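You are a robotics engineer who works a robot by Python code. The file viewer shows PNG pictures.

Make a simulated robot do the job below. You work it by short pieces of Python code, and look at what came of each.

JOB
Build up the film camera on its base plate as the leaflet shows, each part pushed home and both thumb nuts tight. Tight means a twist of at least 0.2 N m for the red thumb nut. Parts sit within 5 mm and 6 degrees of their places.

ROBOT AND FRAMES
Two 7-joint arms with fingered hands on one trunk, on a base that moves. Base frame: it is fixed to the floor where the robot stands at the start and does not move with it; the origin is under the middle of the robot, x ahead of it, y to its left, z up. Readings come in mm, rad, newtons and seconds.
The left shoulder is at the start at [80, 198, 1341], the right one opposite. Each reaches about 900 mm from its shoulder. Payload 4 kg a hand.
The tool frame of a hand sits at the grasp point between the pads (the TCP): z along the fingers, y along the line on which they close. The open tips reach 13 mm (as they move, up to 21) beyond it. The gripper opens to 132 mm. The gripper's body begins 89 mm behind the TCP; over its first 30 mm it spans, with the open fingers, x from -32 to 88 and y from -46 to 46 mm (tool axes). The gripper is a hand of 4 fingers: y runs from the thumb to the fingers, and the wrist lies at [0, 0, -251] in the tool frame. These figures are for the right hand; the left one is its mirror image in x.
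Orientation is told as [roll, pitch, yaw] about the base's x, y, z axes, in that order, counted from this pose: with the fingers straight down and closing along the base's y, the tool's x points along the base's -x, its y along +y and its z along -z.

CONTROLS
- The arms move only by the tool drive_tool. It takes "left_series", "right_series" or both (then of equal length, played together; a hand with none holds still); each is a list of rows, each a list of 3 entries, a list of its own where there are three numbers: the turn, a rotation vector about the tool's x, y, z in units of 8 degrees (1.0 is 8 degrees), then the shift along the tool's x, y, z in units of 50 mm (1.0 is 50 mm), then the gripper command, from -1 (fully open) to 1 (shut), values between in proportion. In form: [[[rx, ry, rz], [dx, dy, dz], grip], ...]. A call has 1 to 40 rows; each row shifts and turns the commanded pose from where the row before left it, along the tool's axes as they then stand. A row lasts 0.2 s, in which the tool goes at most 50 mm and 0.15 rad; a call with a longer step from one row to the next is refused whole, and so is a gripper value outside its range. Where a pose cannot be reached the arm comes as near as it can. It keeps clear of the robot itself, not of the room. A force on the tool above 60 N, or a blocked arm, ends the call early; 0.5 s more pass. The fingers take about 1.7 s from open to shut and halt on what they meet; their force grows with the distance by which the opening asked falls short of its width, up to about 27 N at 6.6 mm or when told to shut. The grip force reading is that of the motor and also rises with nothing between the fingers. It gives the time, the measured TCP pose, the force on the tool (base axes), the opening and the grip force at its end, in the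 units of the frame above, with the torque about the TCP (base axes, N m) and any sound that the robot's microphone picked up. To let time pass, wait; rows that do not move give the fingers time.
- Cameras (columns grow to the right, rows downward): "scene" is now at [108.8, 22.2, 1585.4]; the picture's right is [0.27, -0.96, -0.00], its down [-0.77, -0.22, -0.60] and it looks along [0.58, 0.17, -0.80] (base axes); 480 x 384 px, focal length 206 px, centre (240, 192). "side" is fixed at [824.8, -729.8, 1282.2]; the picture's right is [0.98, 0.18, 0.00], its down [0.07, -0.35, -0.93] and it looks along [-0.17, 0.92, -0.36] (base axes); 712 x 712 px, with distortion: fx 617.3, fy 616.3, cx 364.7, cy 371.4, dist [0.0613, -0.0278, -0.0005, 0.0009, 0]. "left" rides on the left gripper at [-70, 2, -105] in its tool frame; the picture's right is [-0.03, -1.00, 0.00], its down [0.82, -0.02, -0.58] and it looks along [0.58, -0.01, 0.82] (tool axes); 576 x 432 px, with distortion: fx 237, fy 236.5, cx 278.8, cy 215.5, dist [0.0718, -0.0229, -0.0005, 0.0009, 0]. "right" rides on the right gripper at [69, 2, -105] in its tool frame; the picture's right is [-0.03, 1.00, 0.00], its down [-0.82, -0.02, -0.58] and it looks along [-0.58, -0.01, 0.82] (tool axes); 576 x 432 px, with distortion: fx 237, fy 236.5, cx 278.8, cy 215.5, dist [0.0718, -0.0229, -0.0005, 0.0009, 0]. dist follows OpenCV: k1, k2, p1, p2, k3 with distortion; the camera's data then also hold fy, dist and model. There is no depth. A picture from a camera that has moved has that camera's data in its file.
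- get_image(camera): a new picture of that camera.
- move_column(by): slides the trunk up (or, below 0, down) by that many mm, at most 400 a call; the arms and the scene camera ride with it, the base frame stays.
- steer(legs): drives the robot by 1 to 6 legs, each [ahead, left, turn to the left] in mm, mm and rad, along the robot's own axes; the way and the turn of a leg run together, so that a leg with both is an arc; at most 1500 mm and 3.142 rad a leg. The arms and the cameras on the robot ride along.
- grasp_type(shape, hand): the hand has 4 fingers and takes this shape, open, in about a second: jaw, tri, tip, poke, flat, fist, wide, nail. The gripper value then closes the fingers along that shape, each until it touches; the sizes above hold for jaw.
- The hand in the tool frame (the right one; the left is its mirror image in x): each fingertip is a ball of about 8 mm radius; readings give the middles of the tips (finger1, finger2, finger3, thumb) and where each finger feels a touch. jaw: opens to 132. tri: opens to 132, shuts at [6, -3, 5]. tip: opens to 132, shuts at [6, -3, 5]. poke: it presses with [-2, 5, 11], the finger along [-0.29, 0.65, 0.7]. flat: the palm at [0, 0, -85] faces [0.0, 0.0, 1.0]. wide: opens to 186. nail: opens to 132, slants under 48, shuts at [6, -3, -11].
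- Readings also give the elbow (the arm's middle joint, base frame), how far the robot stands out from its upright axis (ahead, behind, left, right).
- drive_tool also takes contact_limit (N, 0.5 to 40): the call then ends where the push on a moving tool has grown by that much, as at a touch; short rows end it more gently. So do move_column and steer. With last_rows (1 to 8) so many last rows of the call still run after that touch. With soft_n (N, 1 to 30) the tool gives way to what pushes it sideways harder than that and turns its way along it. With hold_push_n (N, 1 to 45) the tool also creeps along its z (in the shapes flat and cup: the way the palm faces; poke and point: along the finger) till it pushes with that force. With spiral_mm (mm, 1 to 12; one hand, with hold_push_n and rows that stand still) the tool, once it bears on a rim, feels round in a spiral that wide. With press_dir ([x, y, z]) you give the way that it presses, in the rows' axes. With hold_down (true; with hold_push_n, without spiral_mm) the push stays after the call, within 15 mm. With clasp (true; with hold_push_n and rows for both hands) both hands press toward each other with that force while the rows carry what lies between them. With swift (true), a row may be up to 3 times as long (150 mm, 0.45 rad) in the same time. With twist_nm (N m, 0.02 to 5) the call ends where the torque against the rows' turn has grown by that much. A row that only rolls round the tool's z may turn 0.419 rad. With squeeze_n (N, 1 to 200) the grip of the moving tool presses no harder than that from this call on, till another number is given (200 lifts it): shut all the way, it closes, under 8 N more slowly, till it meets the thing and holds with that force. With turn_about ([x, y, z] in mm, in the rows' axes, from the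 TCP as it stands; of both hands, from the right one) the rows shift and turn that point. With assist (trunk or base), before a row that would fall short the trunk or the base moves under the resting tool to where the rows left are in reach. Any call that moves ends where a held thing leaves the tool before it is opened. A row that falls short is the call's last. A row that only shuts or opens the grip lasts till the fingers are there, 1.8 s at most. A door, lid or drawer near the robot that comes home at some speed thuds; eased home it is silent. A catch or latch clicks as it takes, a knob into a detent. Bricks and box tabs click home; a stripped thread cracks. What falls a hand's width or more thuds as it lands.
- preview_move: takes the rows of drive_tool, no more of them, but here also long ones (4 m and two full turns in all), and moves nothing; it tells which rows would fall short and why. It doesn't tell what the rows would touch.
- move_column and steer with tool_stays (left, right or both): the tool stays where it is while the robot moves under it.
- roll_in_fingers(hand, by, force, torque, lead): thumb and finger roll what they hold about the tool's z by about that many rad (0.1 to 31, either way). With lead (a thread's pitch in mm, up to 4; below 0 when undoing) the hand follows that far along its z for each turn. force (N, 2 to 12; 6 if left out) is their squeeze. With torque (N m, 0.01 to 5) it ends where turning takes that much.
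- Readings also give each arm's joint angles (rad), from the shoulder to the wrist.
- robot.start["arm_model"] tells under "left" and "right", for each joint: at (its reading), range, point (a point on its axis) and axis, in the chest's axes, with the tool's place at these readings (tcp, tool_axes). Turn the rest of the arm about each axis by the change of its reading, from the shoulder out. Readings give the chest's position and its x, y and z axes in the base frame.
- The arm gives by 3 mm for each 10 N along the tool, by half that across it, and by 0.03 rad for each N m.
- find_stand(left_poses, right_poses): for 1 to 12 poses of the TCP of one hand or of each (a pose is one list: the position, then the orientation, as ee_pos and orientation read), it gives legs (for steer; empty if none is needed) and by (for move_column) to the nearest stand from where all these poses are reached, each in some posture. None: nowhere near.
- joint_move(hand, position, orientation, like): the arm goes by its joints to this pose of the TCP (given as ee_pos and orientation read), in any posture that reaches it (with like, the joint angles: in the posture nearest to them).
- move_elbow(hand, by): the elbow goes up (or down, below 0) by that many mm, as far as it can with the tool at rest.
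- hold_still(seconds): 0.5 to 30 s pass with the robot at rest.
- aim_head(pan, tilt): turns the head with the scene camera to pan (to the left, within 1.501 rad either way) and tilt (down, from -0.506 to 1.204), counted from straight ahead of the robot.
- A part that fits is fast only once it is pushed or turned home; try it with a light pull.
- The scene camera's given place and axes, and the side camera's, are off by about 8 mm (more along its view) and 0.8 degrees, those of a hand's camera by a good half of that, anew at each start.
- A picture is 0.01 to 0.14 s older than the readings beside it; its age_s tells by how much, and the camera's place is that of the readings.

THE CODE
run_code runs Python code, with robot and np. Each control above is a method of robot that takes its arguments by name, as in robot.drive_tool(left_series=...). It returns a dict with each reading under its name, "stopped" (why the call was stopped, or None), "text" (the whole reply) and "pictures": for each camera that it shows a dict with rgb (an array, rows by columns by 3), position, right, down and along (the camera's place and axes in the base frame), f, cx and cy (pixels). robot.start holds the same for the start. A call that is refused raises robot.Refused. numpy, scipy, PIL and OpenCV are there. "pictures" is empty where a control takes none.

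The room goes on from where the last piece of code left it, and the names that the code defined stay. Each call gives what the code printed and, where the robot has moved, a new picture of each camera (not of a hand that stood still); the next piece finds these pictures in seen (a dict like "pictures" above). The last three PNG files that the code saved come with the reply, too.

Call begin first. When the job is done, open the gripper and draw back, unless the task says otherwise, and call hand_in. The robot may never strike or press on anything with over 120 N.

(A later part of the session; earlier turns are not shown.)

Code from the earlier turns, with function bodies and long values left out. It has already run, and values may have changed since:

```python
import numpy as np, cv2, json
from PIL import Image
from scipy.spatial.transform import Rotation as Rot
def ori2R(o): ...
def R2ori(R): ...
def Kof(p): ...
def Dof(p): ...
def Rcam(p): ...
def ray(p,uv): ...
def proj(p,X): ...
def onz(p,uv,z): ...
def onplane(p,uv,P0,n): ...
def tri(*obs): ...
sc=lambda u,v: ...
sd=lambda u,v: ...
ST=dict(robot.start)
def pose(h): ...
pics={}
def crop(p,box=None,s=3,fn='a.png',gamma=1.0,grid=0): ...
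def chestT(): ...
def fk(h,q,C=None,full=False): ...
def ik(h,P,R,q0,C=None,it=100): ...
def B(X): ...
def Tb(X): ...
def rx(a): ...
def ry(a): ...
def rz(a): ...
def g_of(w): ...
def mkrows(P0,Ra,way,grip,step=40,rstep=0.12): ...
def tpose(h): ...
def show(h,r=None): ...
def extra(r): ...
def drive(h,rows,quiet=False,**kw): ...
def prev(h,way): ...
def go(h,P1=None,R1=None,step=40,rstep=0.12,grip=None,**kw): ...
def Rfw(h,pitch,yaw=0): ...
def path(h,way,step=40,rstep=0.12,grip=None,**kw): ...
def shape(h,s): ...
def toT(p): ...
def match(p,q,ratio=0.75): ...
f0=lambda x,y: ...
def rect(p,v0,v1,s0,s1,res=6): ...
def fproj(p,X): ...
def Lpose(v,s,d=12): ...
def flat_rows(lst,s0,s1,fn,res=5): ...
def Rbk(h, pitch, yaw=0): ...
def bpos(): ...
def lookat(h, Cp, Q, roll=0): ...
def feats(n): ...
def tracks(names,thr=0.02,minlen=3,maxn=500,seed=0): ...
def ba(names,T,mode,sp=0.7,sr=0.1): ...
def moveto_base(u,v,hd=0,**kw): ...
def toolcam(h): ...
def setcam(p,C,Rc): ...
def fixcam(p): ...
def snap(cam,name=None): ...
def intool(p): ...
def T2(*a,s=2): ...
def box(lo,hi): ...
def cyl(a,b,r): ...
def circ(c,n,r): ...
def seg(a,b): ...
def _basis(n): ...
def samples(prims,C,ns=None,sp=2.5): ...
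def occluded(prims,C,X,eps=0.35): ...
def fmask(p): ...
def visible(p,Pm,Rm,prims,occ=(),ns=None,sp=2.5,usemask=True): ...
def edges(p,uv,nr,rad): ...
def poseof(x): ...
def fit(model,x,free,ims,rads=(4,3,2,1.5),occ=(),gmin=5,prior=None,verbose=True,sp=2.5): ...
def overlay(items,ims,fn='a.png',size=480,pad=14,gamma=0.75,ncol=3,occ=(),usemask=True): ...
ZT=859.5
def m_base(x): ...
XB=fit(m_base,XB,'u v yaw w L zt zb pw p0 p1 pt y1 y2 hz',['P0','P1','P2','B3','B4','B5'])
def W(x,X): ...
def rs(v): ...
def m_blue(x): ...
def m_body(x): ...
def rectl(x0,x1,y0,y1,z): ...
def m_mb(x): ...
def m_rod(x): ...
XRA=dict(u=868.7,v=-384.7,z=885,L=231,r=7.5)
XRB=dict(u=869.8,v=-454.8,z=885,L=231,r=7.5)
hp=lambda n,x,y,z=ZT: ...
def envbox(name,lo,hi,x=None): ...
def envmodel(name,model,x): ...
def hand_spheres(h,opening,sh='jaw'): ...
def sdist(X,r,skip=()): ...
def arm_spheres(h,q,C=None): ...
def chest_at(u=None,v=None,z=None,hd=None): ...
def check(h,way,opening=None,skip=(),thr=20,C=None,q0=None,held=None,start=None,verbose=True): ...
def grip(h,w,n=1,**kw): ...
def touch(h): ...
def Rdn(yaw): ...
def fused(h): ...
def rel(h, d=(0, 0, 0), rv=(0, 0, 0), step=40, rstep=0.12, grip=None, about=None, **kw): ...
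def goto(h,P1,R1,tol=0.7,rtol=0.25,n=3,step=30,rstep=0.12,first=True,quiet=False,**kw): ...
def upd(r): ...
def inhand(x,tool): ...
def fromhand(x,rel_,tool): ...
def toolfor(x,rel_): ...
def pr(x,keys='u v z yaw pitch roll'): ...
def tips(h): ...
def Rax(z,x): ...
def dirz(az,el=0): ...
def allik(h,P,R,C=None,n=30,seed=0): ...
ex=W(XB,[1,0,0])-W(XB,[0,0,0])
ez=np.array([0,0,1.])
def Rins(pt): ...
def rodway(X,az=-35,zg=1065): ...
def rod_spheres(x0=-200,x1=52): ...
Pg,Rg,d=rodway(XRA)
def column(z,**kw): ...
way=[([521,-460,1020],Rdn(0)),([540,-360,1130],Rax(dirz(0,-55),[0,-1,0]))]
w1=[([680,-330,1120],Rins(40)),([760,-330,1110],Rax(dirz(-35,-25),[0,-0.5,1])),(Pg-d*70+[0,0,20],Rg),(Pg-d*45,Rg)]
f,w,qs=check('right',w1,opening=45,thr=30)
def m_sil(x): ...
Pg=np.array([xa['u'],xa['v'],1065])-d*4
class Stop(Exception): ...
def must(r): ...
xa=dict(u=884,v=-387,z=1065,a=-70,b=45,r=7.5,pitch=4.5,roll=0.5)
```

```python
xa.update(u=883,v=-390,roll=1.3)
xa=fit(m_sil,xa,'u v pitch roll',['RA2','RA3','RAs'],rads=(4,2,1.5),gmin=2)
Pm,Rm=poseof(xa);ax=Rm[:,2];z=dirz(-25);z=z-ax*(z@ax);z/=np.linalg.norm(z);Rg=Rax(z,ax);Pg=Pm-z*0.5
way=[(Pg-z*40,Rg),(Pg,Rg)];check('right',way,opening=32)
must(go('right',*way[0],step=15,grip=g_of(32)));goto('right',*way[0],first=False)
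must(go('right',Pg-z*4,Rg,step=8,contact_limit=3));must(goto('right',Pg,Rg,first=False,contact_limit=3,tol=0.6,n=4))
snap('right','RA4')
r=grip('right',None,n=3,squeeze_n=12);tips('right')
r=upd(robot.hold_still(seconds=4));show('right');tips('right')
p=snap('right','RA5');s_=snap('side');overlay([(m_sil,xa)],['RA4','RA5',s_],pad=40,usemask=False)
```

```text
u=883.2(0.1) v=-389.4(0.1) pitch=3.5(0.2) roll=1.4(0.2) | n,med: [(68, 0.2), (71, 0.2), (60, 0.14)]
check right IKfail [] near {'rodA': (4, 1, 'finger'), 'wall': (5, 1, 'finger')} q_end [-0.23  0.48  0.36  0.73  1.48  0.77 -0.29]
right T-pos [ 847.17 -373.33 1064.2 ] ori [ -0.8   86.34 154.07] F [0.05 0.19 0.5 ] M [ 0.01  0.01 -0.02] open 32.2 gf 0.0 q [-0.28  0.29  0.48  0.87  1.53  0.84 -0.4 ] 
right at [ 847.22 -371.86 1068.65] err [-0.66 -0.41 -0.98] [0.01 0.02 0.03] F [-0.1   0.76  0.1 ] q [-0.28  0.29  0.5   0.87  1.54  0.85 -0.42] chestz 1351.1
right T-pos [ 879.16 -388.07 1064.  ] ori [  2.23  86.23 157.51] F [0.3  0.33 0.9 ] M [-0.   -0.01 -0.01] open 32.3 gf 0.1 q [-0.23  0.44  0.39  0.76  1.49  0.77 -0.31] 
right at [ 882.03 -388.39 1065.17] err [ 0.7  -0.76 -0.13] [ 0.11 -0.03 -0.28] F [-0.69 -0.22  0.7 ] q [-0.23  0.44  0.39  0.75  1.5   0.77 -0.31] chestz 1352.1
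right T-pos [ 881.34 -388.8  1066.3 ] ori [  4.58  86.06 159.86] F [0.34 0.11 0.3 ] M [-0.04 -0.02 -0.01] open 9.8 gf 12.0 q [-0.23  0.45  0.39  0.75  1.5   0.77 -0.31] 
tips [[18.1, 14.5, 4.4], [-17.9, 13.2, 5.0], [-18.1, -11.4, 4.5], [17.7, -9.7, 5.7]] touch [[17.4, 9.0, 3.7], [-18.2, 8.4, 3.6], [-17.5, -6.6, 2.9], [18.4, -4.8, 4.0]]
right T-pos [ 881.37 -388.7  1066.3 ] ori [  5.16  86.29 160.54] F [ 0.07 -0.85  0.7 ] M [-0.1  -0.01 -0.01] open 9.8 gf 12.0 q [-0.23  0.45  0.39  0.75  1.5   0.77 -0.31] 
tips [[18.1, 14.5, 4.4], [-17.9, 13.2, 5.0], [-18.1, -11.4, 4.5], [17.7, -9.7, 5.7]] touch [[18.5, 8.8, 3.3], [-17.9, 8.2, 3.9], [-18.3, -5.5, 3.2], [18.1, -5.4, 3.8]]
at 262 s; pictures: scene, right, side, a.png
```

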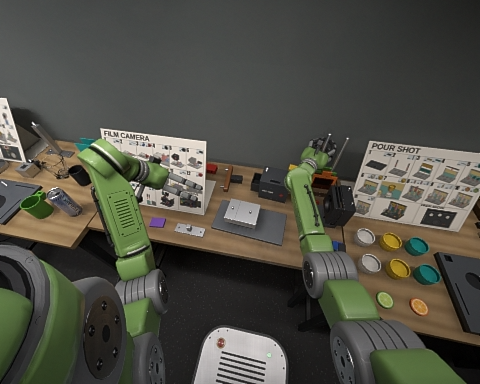

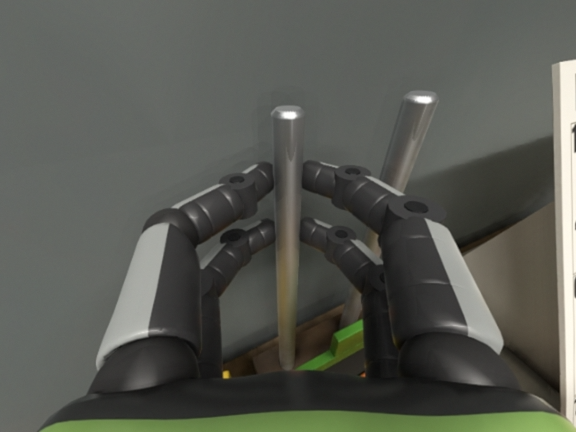

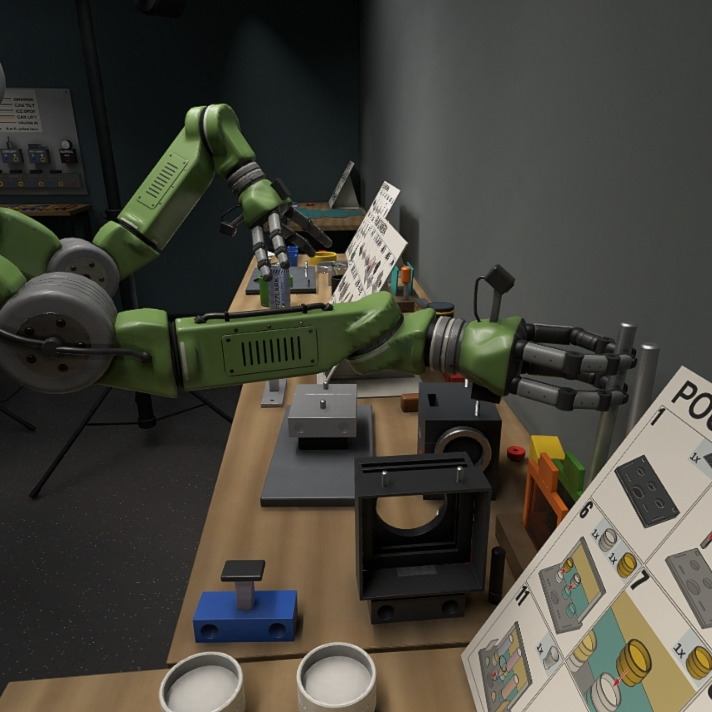

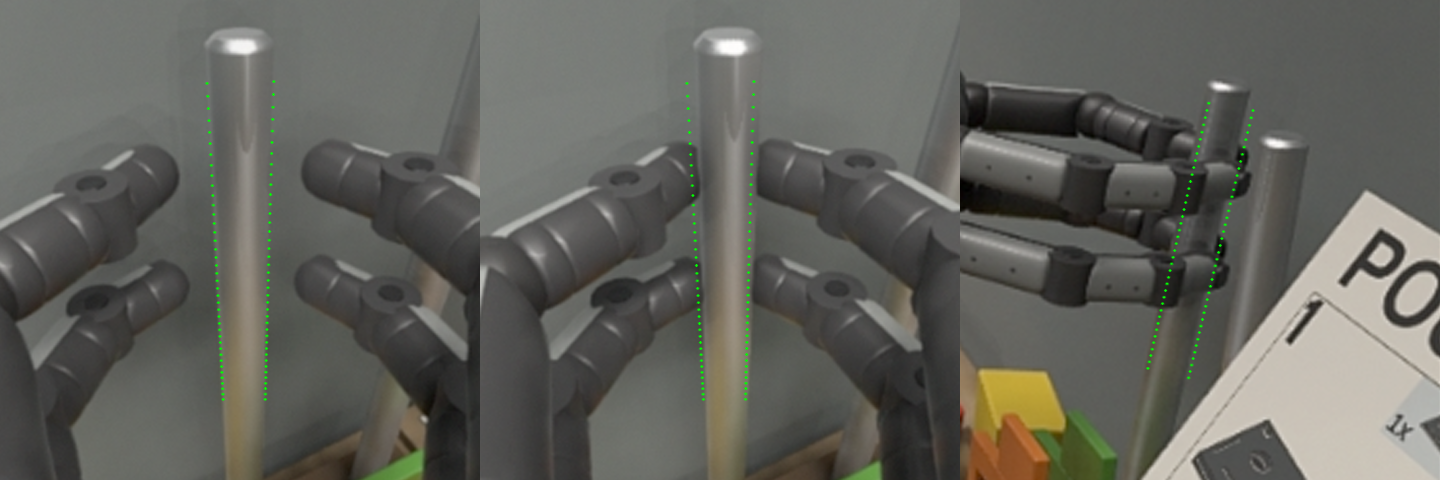

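```python
P,R=tpose('right');rv=np.degrees(np.cross(R[:,0],ez));piv=P-R[:,0]*190
must(rel('right',rv=rv,about=piv,step=4,contact_limit=5))
must(rel('right',[0,0,45],step=5,contact_limit=5));tips('right')
must(rel('right',[-3,0,105],step=15));r=upd(robot.hold_still(seconds=1));tips('right');print(r['right_mean force'])
p=snap('right','RA6');s_=snap('side','RAs')
def m_rodf(x):   # rod along local z, grip at origin; chamfered ends
    a,b=x['a'],x['b']
    return [('sil',np.array([0,0,a+2]),np.array([0,0,b-2]),7.5),circ([0,0,a],[0,0,1],5.8),circ([0,0,b],[0,0,1],5.8)]
P,R=p['tool'];c=P+R@[0,1.5,1.5]
xr=dict(u=c[0],v=c[1],z=c[2],a=-200,b=52,pitch=0,roll=0)
xr=fit(m_sil,dict(xr,a=-150,b=45,r=7.5),'u v pitch roll',[p,s_],rads=(3,2,1.5),gmin=2);xr.update(a=-200,b=52)
overlay([(m_rodf,xr)],[p,s_],size=700,usemask=False);print(inhand(xr,p['tool']))
```

```text
right T-pos [ 869.77 -384.14 1067.8 ] ori [  27.04   89.73 -177.5 ] F [-0.8 -0.6  0.8] M [-0.06  0.01 -0.01] open 9.8 gf 12.2 q [-0.24  0.41  0.36  0.81  1.38  0.78 -0.22] 
right T-pos [ 870.68 -385.34 1110.7 ] ori [-125.13   89.73   30.31] F [-1.63 -0.26 -0.5 ] M [-0.01 -0.03  0.04] open 9.8 gf 11.9 q [-0.24  0.36  0.49  0.85  1.51  0.79 -0.39] 
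tips [[18.1, 14.5, 4.4], [-18.7, 12.7, 4.4], [-18.5, -11.3, 5.4], [17.7, -9.7, 5.7]] touch [[19.0, 8.4, 3.3], [-18.1, 8.4, 4.7], [-19.3, -5.8, 2.8], [17.1, -5.6, 2.6]]
right T-pos [ 869.17 -383.35 1216.4 ] ori [-125.19   89.9    30.25] F [-0.14  0.25 -0.6 ] M [-0.   -0.01 -0.02] open 9.8 gf 12.1 q [-0.24  0.32  0.75  0.87  1.76  0.87 -0.77] 
tips [[18.1, 14.5, 4.4], [-18.7, 12.7, 4.4], [-18.5, -11.3, 5.4], [17.7, -9.7, 5.7]] touch [[19.2, 9.0, 2.7], [-18.2, 8.0, 4.4], [-18.6, -5.4, 3.5], [18.0, -4.6, 3.8]]
[-0.18, 0.19, -1.12]
u=870.3(0.3) v=-385.6(0.2) pitch=-0.6(0.2) roll=1.5(0.2) | n,med: [(52, 0.21), (69, 0.56)]
(array([0.  , 1.35, 0.96]), array([[ 0.01,  0.03,  1.  ],
       [-0.42, -0.91,  0.03],
       [ 0.91, -0.42,  0.  ]]))
at 268 s; pictures: scene, right, side, a.png
```

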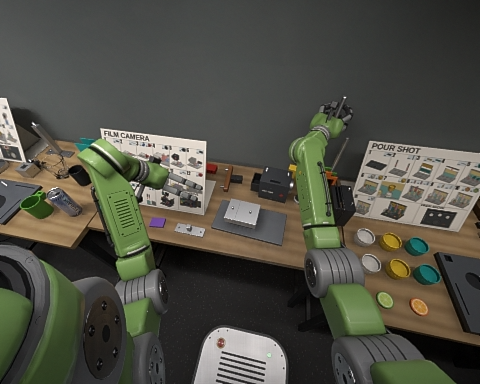

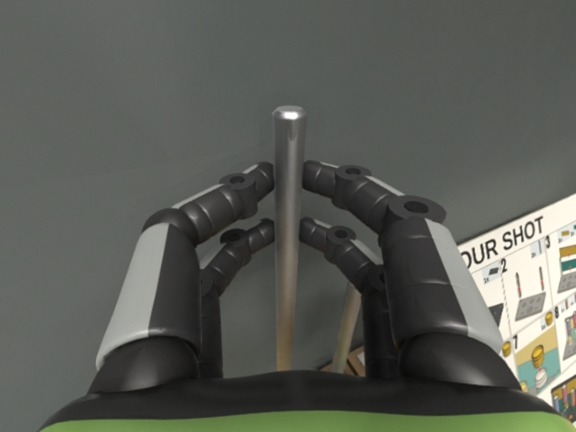

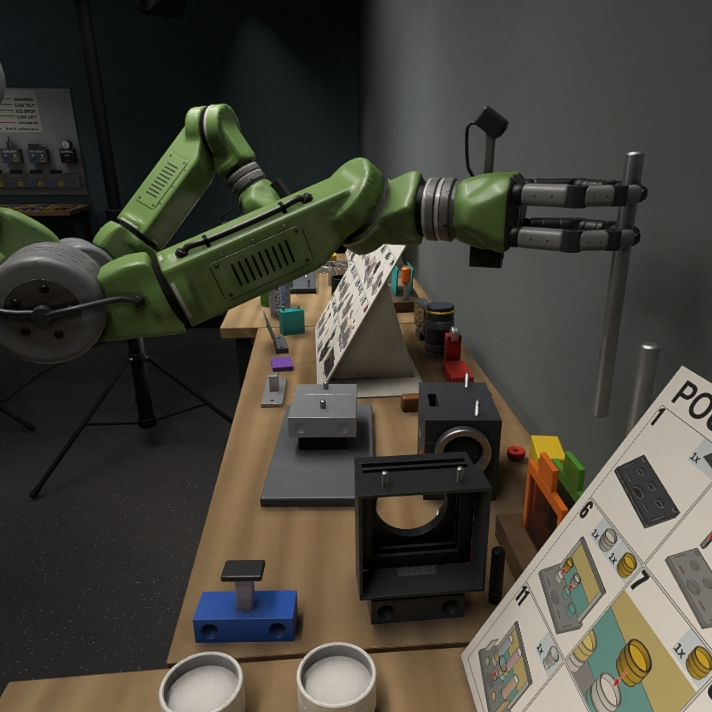

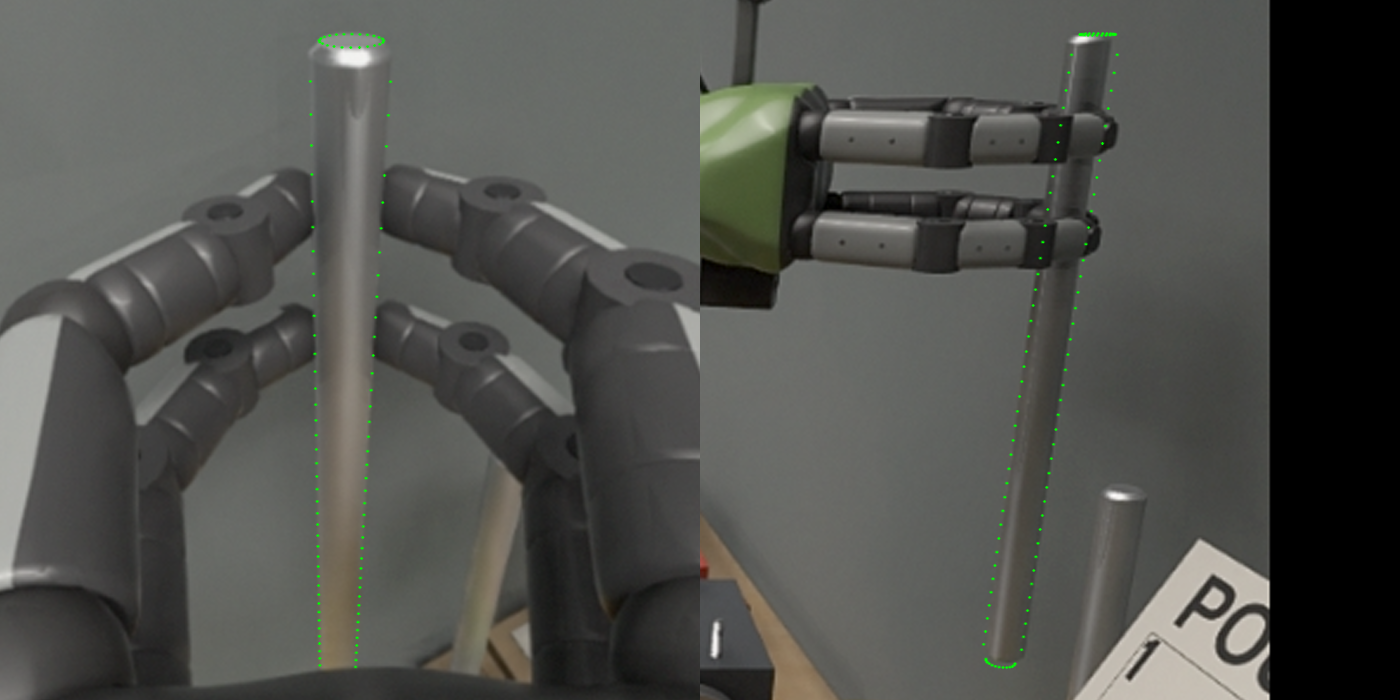

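```python
P,R=tpose('right');PT=52
def swing(xh,hz):
    tip=W(XB,[xh,-15,hz]);out=[]
    for a in(0,30,60,90):
        Rr=Rot.from_rotvec(ex*np.radians(a)).as_matrix()
        Rk=Rr@Rax(dirz(-4.6-(90-PT)*a/90*1.0-20*(1-a/90)),ez)
        out.append((tip+Rk[:,0]*200,Rk))
    return out
sw=swing(20,90);print(sw[-1][1],Rins(PT))
way=[([770,-330,1216],R)]+[(sw[0][0]+[0,0,60],sw[0][1])]+sw
f,w,qs=check('right',way,held=rod_spheres(),skip=('rodA',),thr=30);print(np.array(qs))
r=prev('right',way)
```

```text
[[-0.08 -0.61  0.79]
 [-1.    0.05 -0.06]
 [-0.   -0.79 -0.62]] [[-0.08 -0.61  0.79]
 [-1.    0.05 -0.06]
 [-0.   -0.79 -0.62]]
check right IKfail [] near {'filters': (19, 0, 'held'), 'base': (11, 4, 'held'), 'mb': (15, 5, 'finger')} q_end [-0.11 -0.58  0.69  1.76  2.65  1.15 -0.09]
[[-0.41 -0.02  0.93  1.14  1.66  1.09 -0.89]
 [-0.91 -0.18  0.99  1.26  1.19  1.63 -0.99]
 [-0.91 -0.2   0.89  1.22  1.17  1.61 -0.83]
 [-0.74 -0.41  0.94  1.52  1.45  1.63 -0.56]
 [-0.45 -0.56  0.86  1.74  1.95  1.47 -0.25]
 [-0.11 -0.58  0.69  1.76  2.65  1.15 -0.09]]
every row is in reach
right fingertips at the last pose, as now bent (base frame): [[677.0, -228.0, 936.0], [671.0, -193.0, 937.0], [686.0, -190.0, 955.0], [693.0, -225.0, 954.0]]
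at 268 s; pictures: scene, side
```

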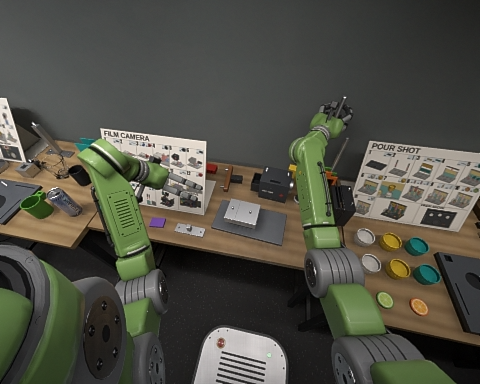

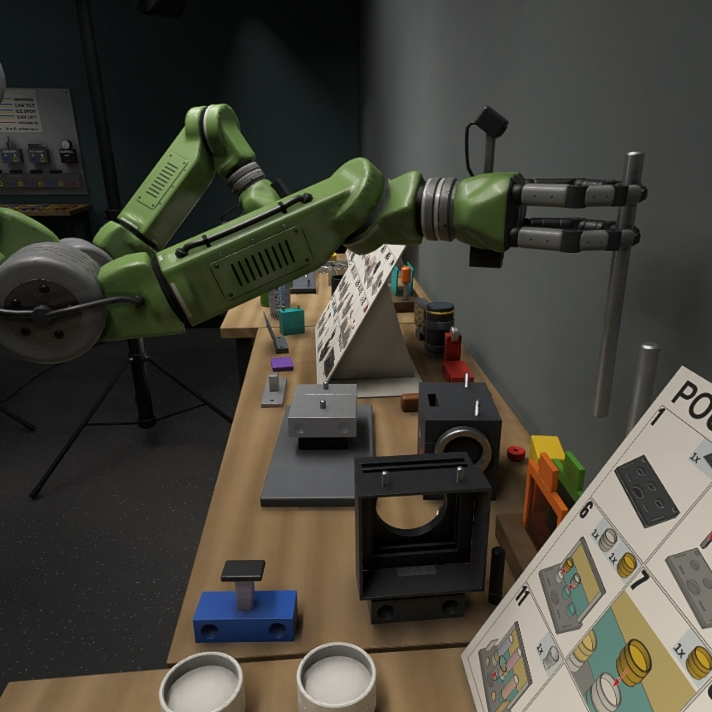

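```python
for i,wp in enumerate(way):
    must(go('right',*wp,step=20,rstep=0.06,quiet=True));print(i,ST['right_opening'],ST.get('right_touch'))
    if ST['right_opening']<7: raise Stop('slip')
show('right')
# left hand as observer from the front-left
P,R=lookat('left',[440,-130,1030],[600,-200,915],0);print(P,np.degrees(R2ori(R)))
check('left',[(P,R)],thr=40);prev('left',[(P,R)]);
```

```text
0 9.9 [[18.9, 9.1, 3.5], [-18.2, 8.0, 4.0], [-18.5, -6.1, 2.9], [17.7, -5.6, 3.3]]
  >> heard: thud, thud
  >> stopped in row 10 (right hand): the held thing left the tool; the commanded pose is now the measured one
Traceback (most recent call last):
  File "code45", line 3, in <module>
    must(go('right',*wp,step=20,rstep=0.06,quiet=True));print(i,ST['right_opening'],ST.get('right_touch'))
    ~~~~^^^^^^^^^^^^^^^^^^^^^^^^^^^^^^^^^^^^^^^^^^^^^^^
  File "code41", line 4, in must
    if r is not None and r['stopped']: raise Stop(r['stopped'])
                                       ^^^^^^^^^^^^^^^^^^^^^^^^
Stop: stopped in row 10 (right hand): the held thing left the tool; the commanded pose is now the measured one
at 273 s; pictures: scene, right, side
```

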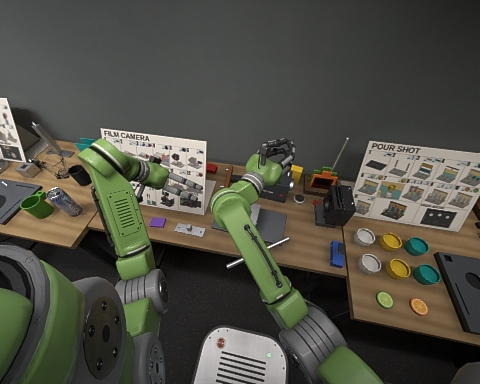

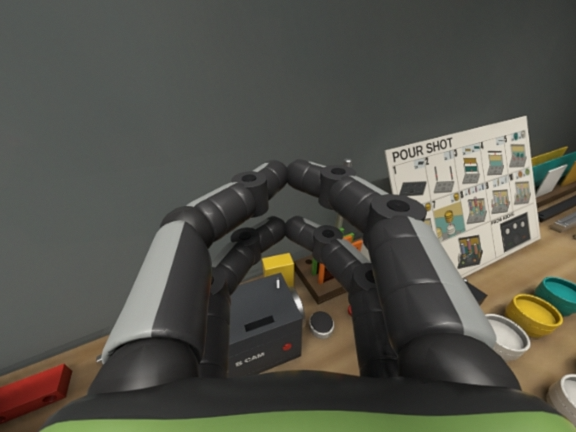

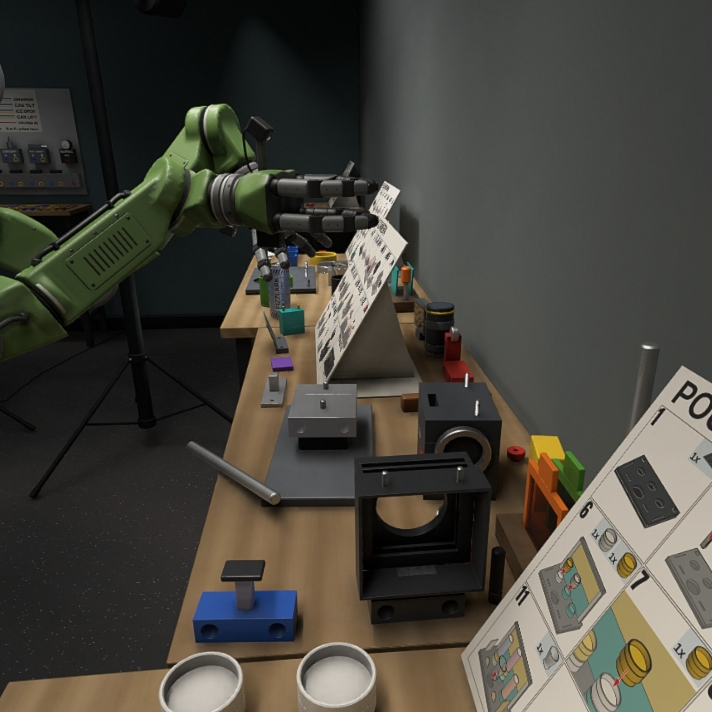

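```python
show('right');tips('right')
a=snap('side','D0');b=snap('scene','D0s');a2=snap('side')
print(np.abs(cv2.blur(a['rgb'].astype(float)-a2['rgb'],(5,5)))[420:520,170:300].max())
crop(a,(160,400,340,540),s=5,fn='a.png',grid=20);crop(b,(200,200,320,290),s=8,fn='b.png',grid=20)
print(onz(a,(276,499),ZT+7.5),onz(a,(191,446),ZT+7.5))
```

```text
right T-pos [ 650.3 -219.6 1212.2] ori [-126.11   89.9    29.22] F [ 0.41 -0.74 -0.1 ] M [0.05 0.02 0.03] open 0.1 gf 0.0 q [-0.8  -0.18  0.99  1.26  1.3   1.5  -0.96] 
tips [[18.0, 9.0, 4.8], [-18.0, 7.8, 5.6], [-18.1, -6.9, 5.6], [17.8, -4.6, 4.9]] touch None
1.48
[ 536.66 -270.86  867.  ] [ 408.24 -120.82  867.  ]
at 276 s; pictures: a.png, b.png
```

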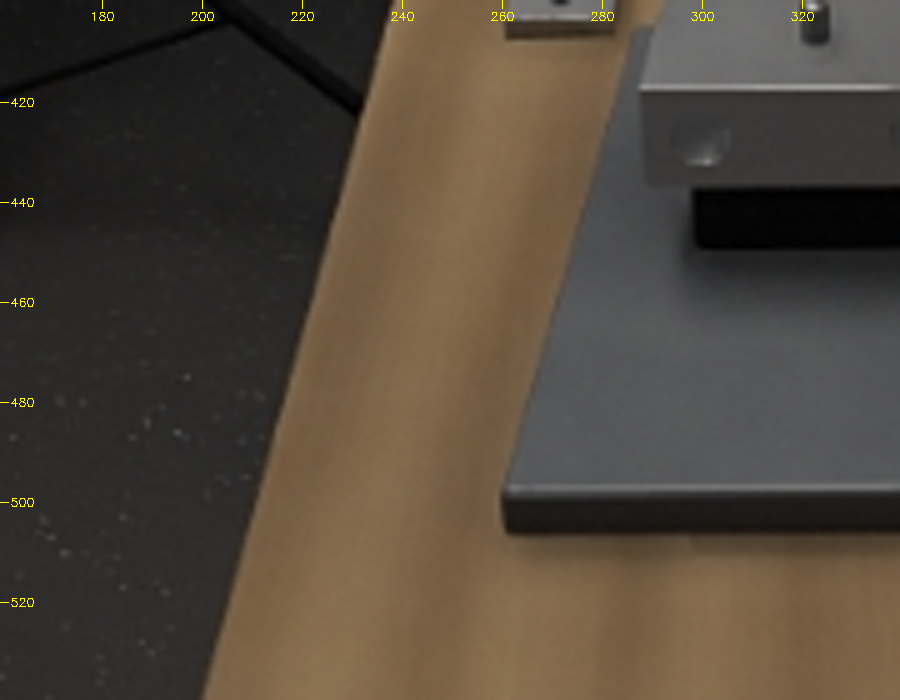

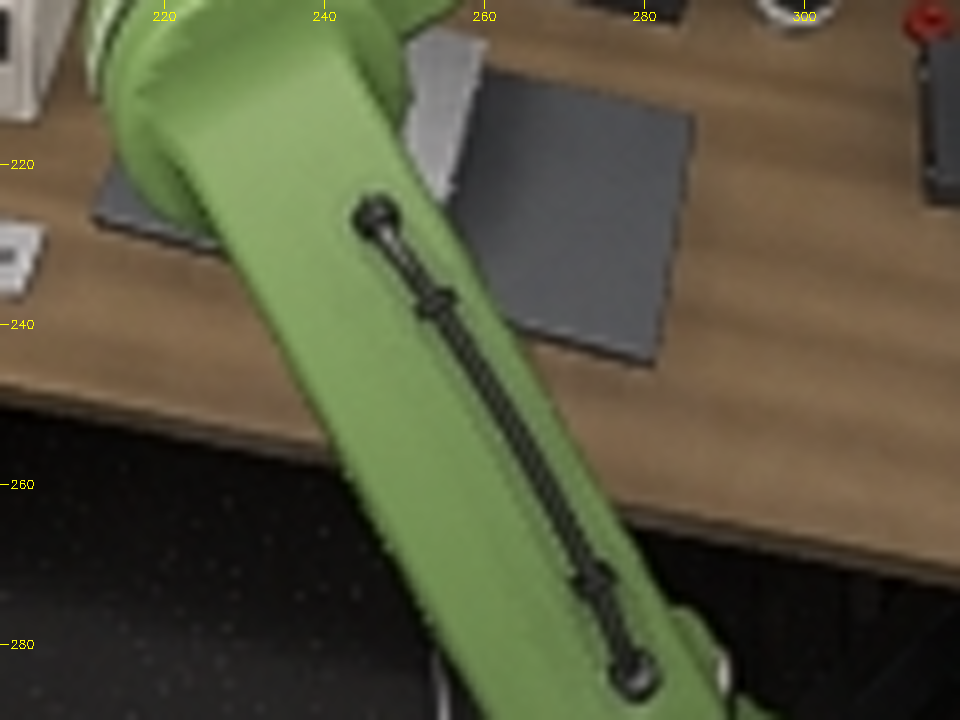

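```python
r=upd(robot.hold_still(seconds=3));extra(r)
r=upd(robot.aim_head(pan=0.0,tilt=1.2));b=snap('scene','D1s');crop(b,s=3,fn='a.png',grid=40,gamma=0.6)
a=snap('side');crop(a,(0,300,300,712),s=2.5,fn='b.png',gamma=0.6,grid=50)
```

```text
at 285 s; pictures: scene, right, side, a.png, b.png
```

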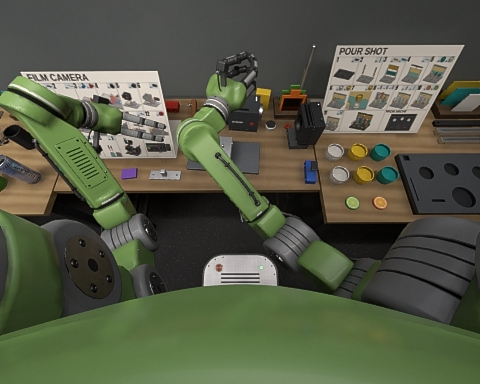

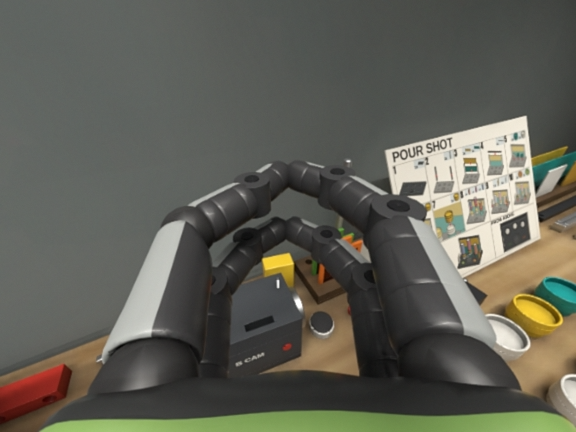

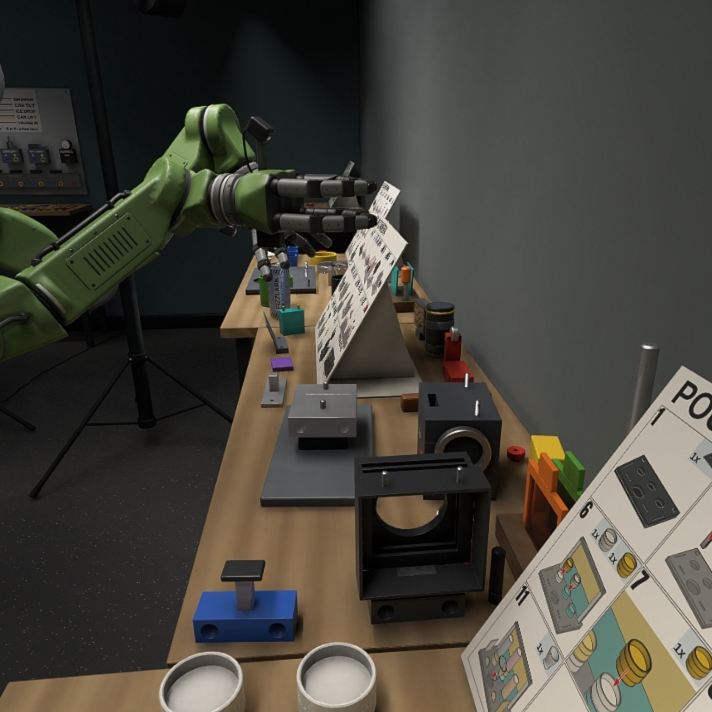

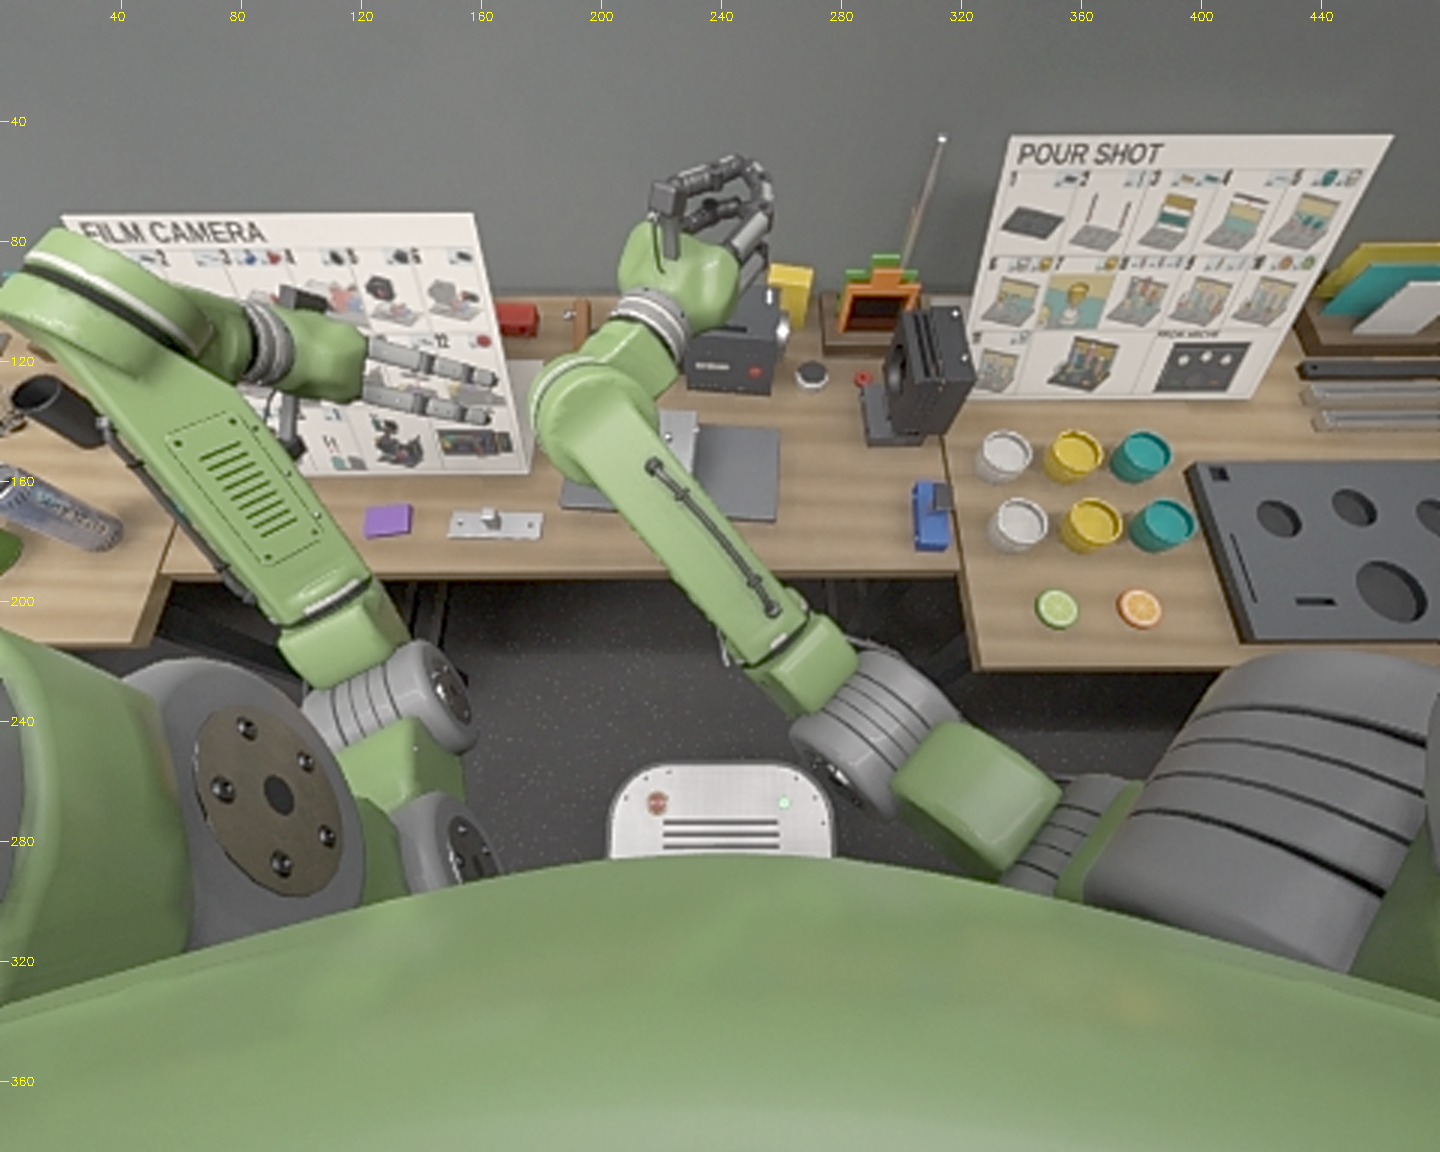

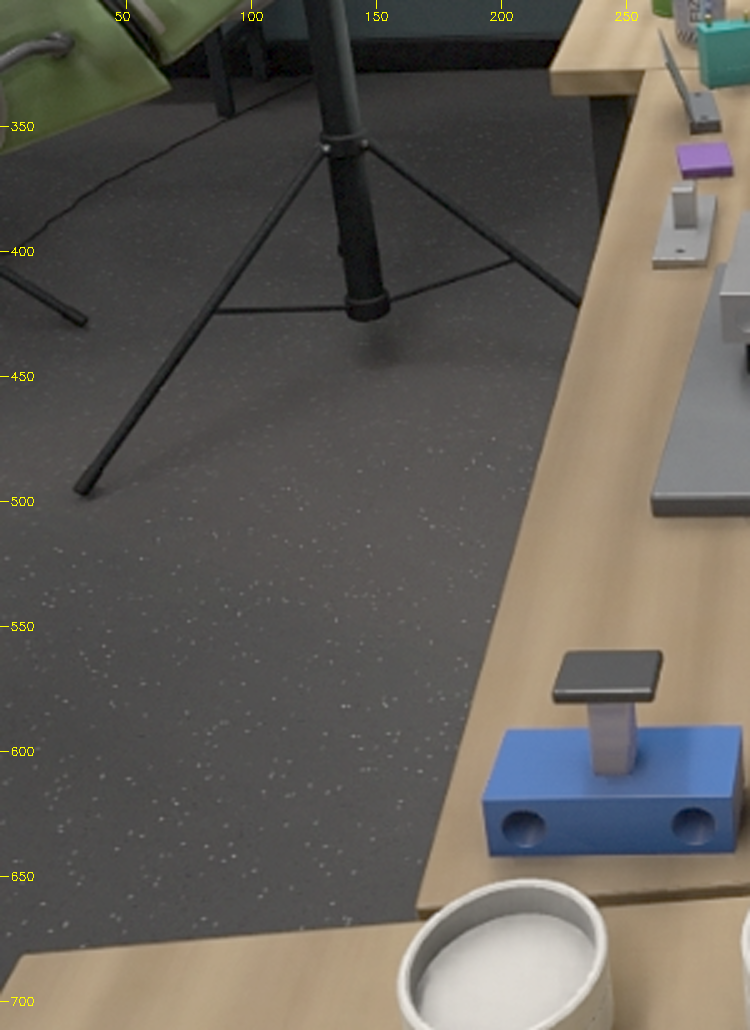

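```python
way=[([600,-330,1180],Rins(50)),([540,-380,1120],Rbk('right',40))]
check('right',way,thr=30);must(path('right',way,grip=-1))
b=snap('scene','D2s');crop(b,(160,160,320,290),s=6,fn='a.png',grid=20,gamma=0.6)
p=snap('right','D2r');crop(p,s=2,fn='b.png',grid=50,gamma=0.6)
```

```text
check right IKfail [] near {} q_end [-0.08 -0.78  1.38  1.79  2.38  2.09 -2.22]
right T-pos [ 539.86 -379.94 1119.7 ] ori [  -0.06   40.05 -179.62] F [-0.18  0.47 -1.6 ] M [ 0.01 -0.03  0.  ] open 131.4 gf 0.0 q [-0.09 -0.78  1.37  1.8   2.38  2.1  -2.23]
at 293 s; pictures: scene, right, side, a.png, b.png
```

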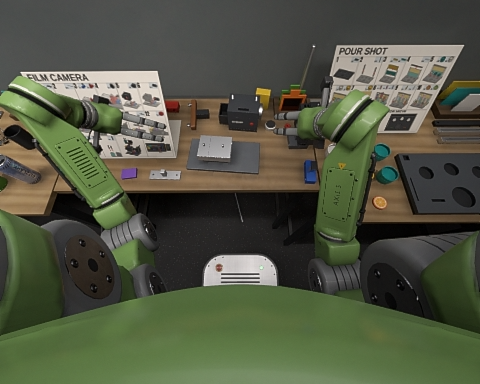

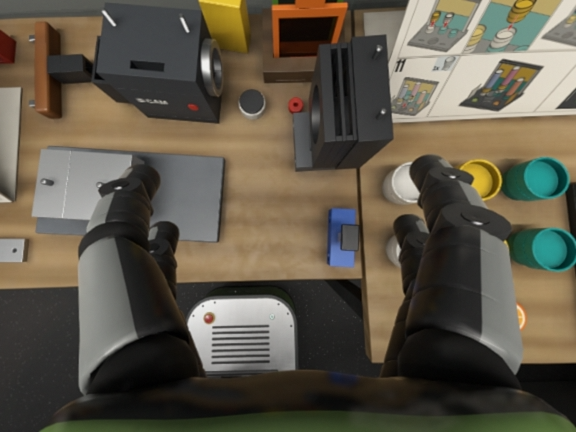

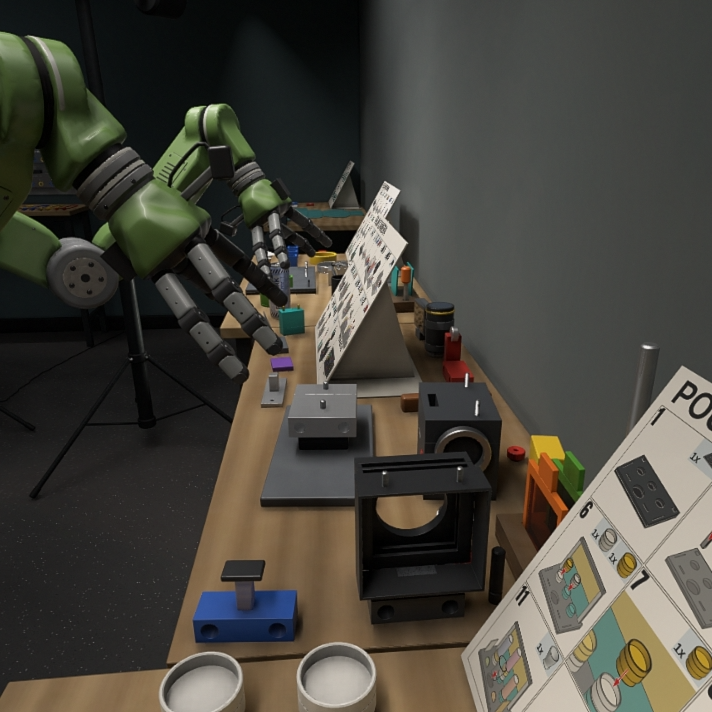

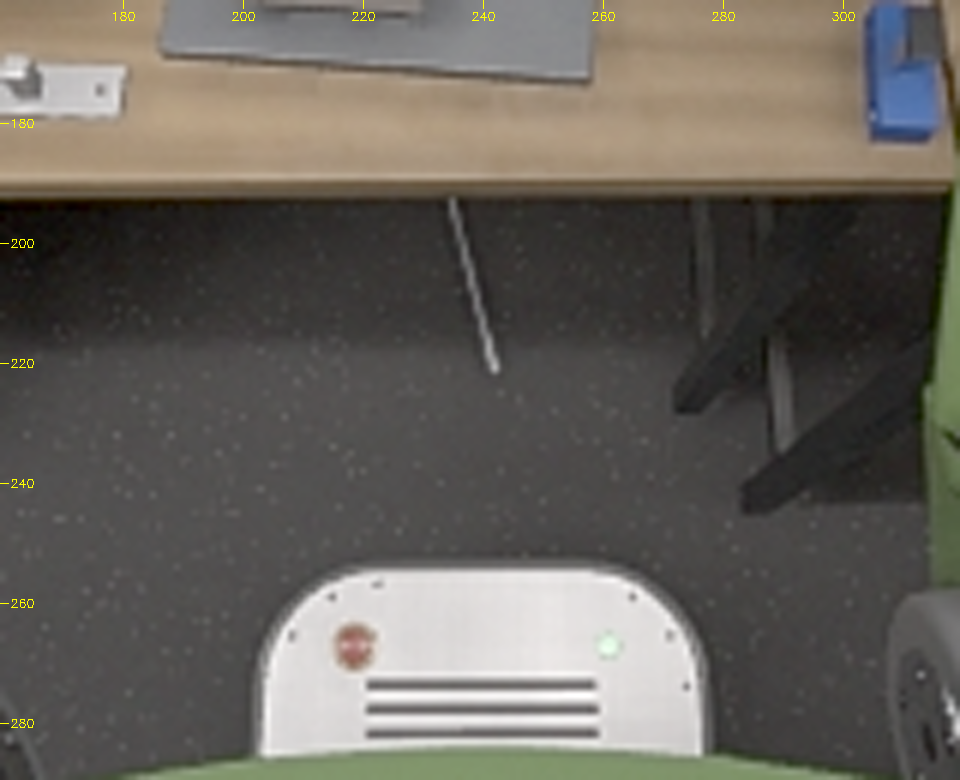

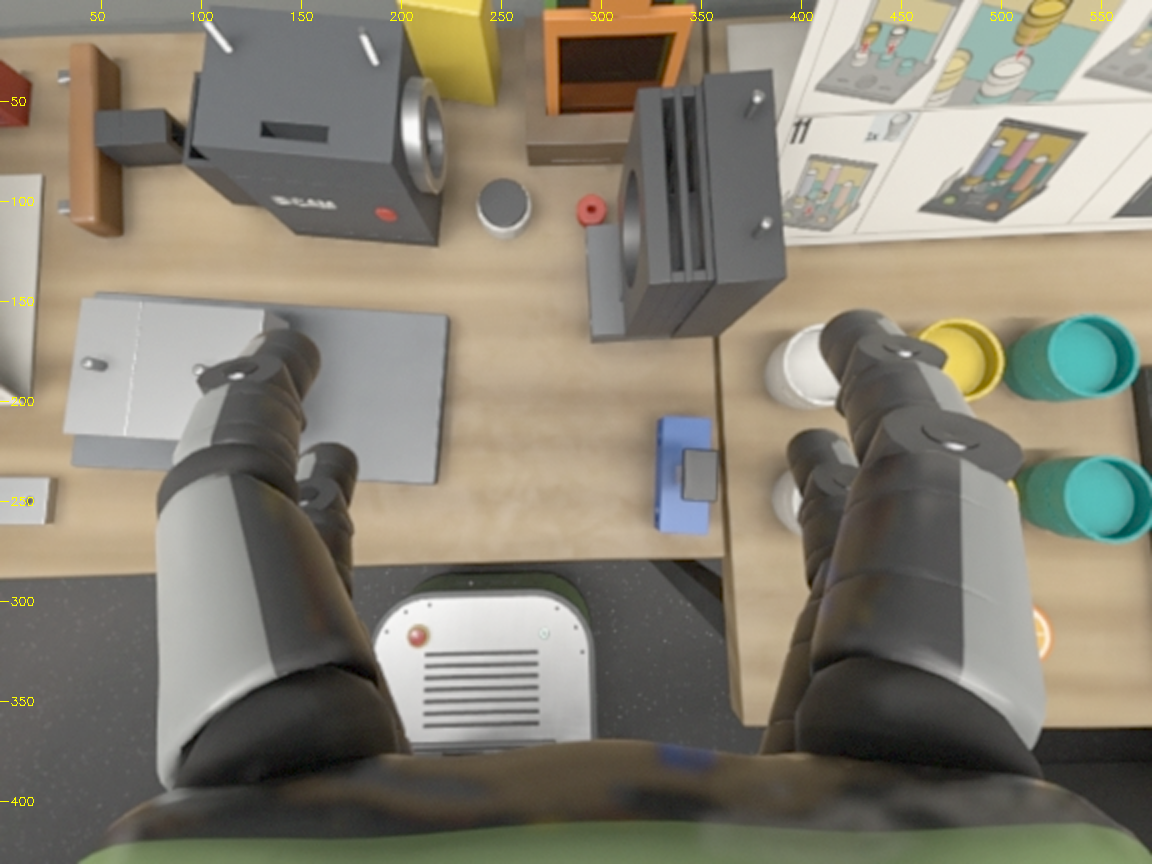

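```python
print('rod on floor',onz(pics['D2s'],(242,221.5),7.5),onz(pics['D2s'],(235,192.5),7.5))
s_=snap('side');a=s_['along'];Pc=s_['position']+a*190
z=np.array([0.6,0,-0.8]);z=z-a*(z@a);Rc=Rax(z,-a)
way=[([560,-560,1180],Rins(40)),(Pc,Rc)]
f,w,_=check('right',way,thr=40)
if not f:
    must(path('right',way));tl=[]
    for s,ws in(('jaw',(40,18,None)),('nail',(40,25,12))):
        shape('right',s)
        for w in ws:
            grip('right',w,n=4,quiet=True,squeeze_n=8);p=snap('side');P,R=fused('right');print(s,w,ST['right_opening'],ST['right_grasp_force'],ST['right_fingertips'])
            yy,zz=np.meshgrid(np.arange(-60,60,.25),np.arange(-95,25,.25));X=P+np.stack([18+0*yy,yy,zz],-1)@R.T
            uv=fproj(p,X).astype(np.float32);im=cv2.remap((255*(p['rgb']/255.)**0.6).astype(np.uint8),uv[...,0],uv[...,1],cv2.INTER_CUBIC)
            for t in ST['right_fingertips']:
                if t[0]>0: cv2.circle(im,(int((t[1]+60)*4),int((t[2]+95)*4)),32,(0,255,0),1)
            for k in range(-90,25,10): cv2.line(im,(236,(k+95)*4),(244,(k+95)*4),(255,255,0) if k else(255,0,0),1)
            tl.append(im)
    Image.fromarray(np.vstack([np.hstack(tl[:3]),np.hstack(tl[3:])])).save('a.png')
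```

```text
rod on floor [ 513.11 -220.98    7.5 ] [ 754.02 -165.31    7.5 ]
check right IKfail [] near {} q_end [ 0.7   0.16  1.17  1.14  2.56  2.13 -1.41]
right T-pos [ 607.9  -753.35 1215.3 ] ori [-39.13  20.8   85.03] F [ 0.29 -0.08  0.4 ] M [ 0.01 -0.   -0.03] open 131.4 gf 0.0 q [ 0.7   0.16  1.16  1.16  2.54  2.15 -1.41] 
jaw 40 38.8 0.0 [[18.0, 27.3, 5.6], [-18.5, 28.2, 4.3], [-18.5, -28.4, 5.3], [18.3, -27.9, 6.4]]
jaw 18 18.4 0.1 [[18.3, 17.5, 5.2], [-17.9, 16.3, 4.9], [-18.7, -16.9, 4.6], [18.0, -17.0, 5.0]]
jaw None 0.0 7.7 [[18.9, 4.8, 5.4], [-18.1, 4.6, 5.0], [-18.0, -5.8, 7.3], [17.9, -5.6, 5.0]]
nail 40 39.7 0.1 [[17.4, 27.3, -9.9], [-17.8, 27.9, -11.8], [-18.2, -28.1, -11.6], [17.4, -28.1, -10.0]]
nail 25 24.8 0.0 [[18.8, 19.7, -10.4], [-18.2, 20.7, -10.9], [-17.5, -21.1, -10.6], [17.8, -19.9, -10.8]]
nail 12 11.5 0.0 [[17.9, 14.1, -10.8], [-17.5, 13.9, -11.0], [-18.2, -14.1, -10.7], [18.0, -14.1, -10.4]]
at 312 s; pictures: scene, right, side, a.png
```

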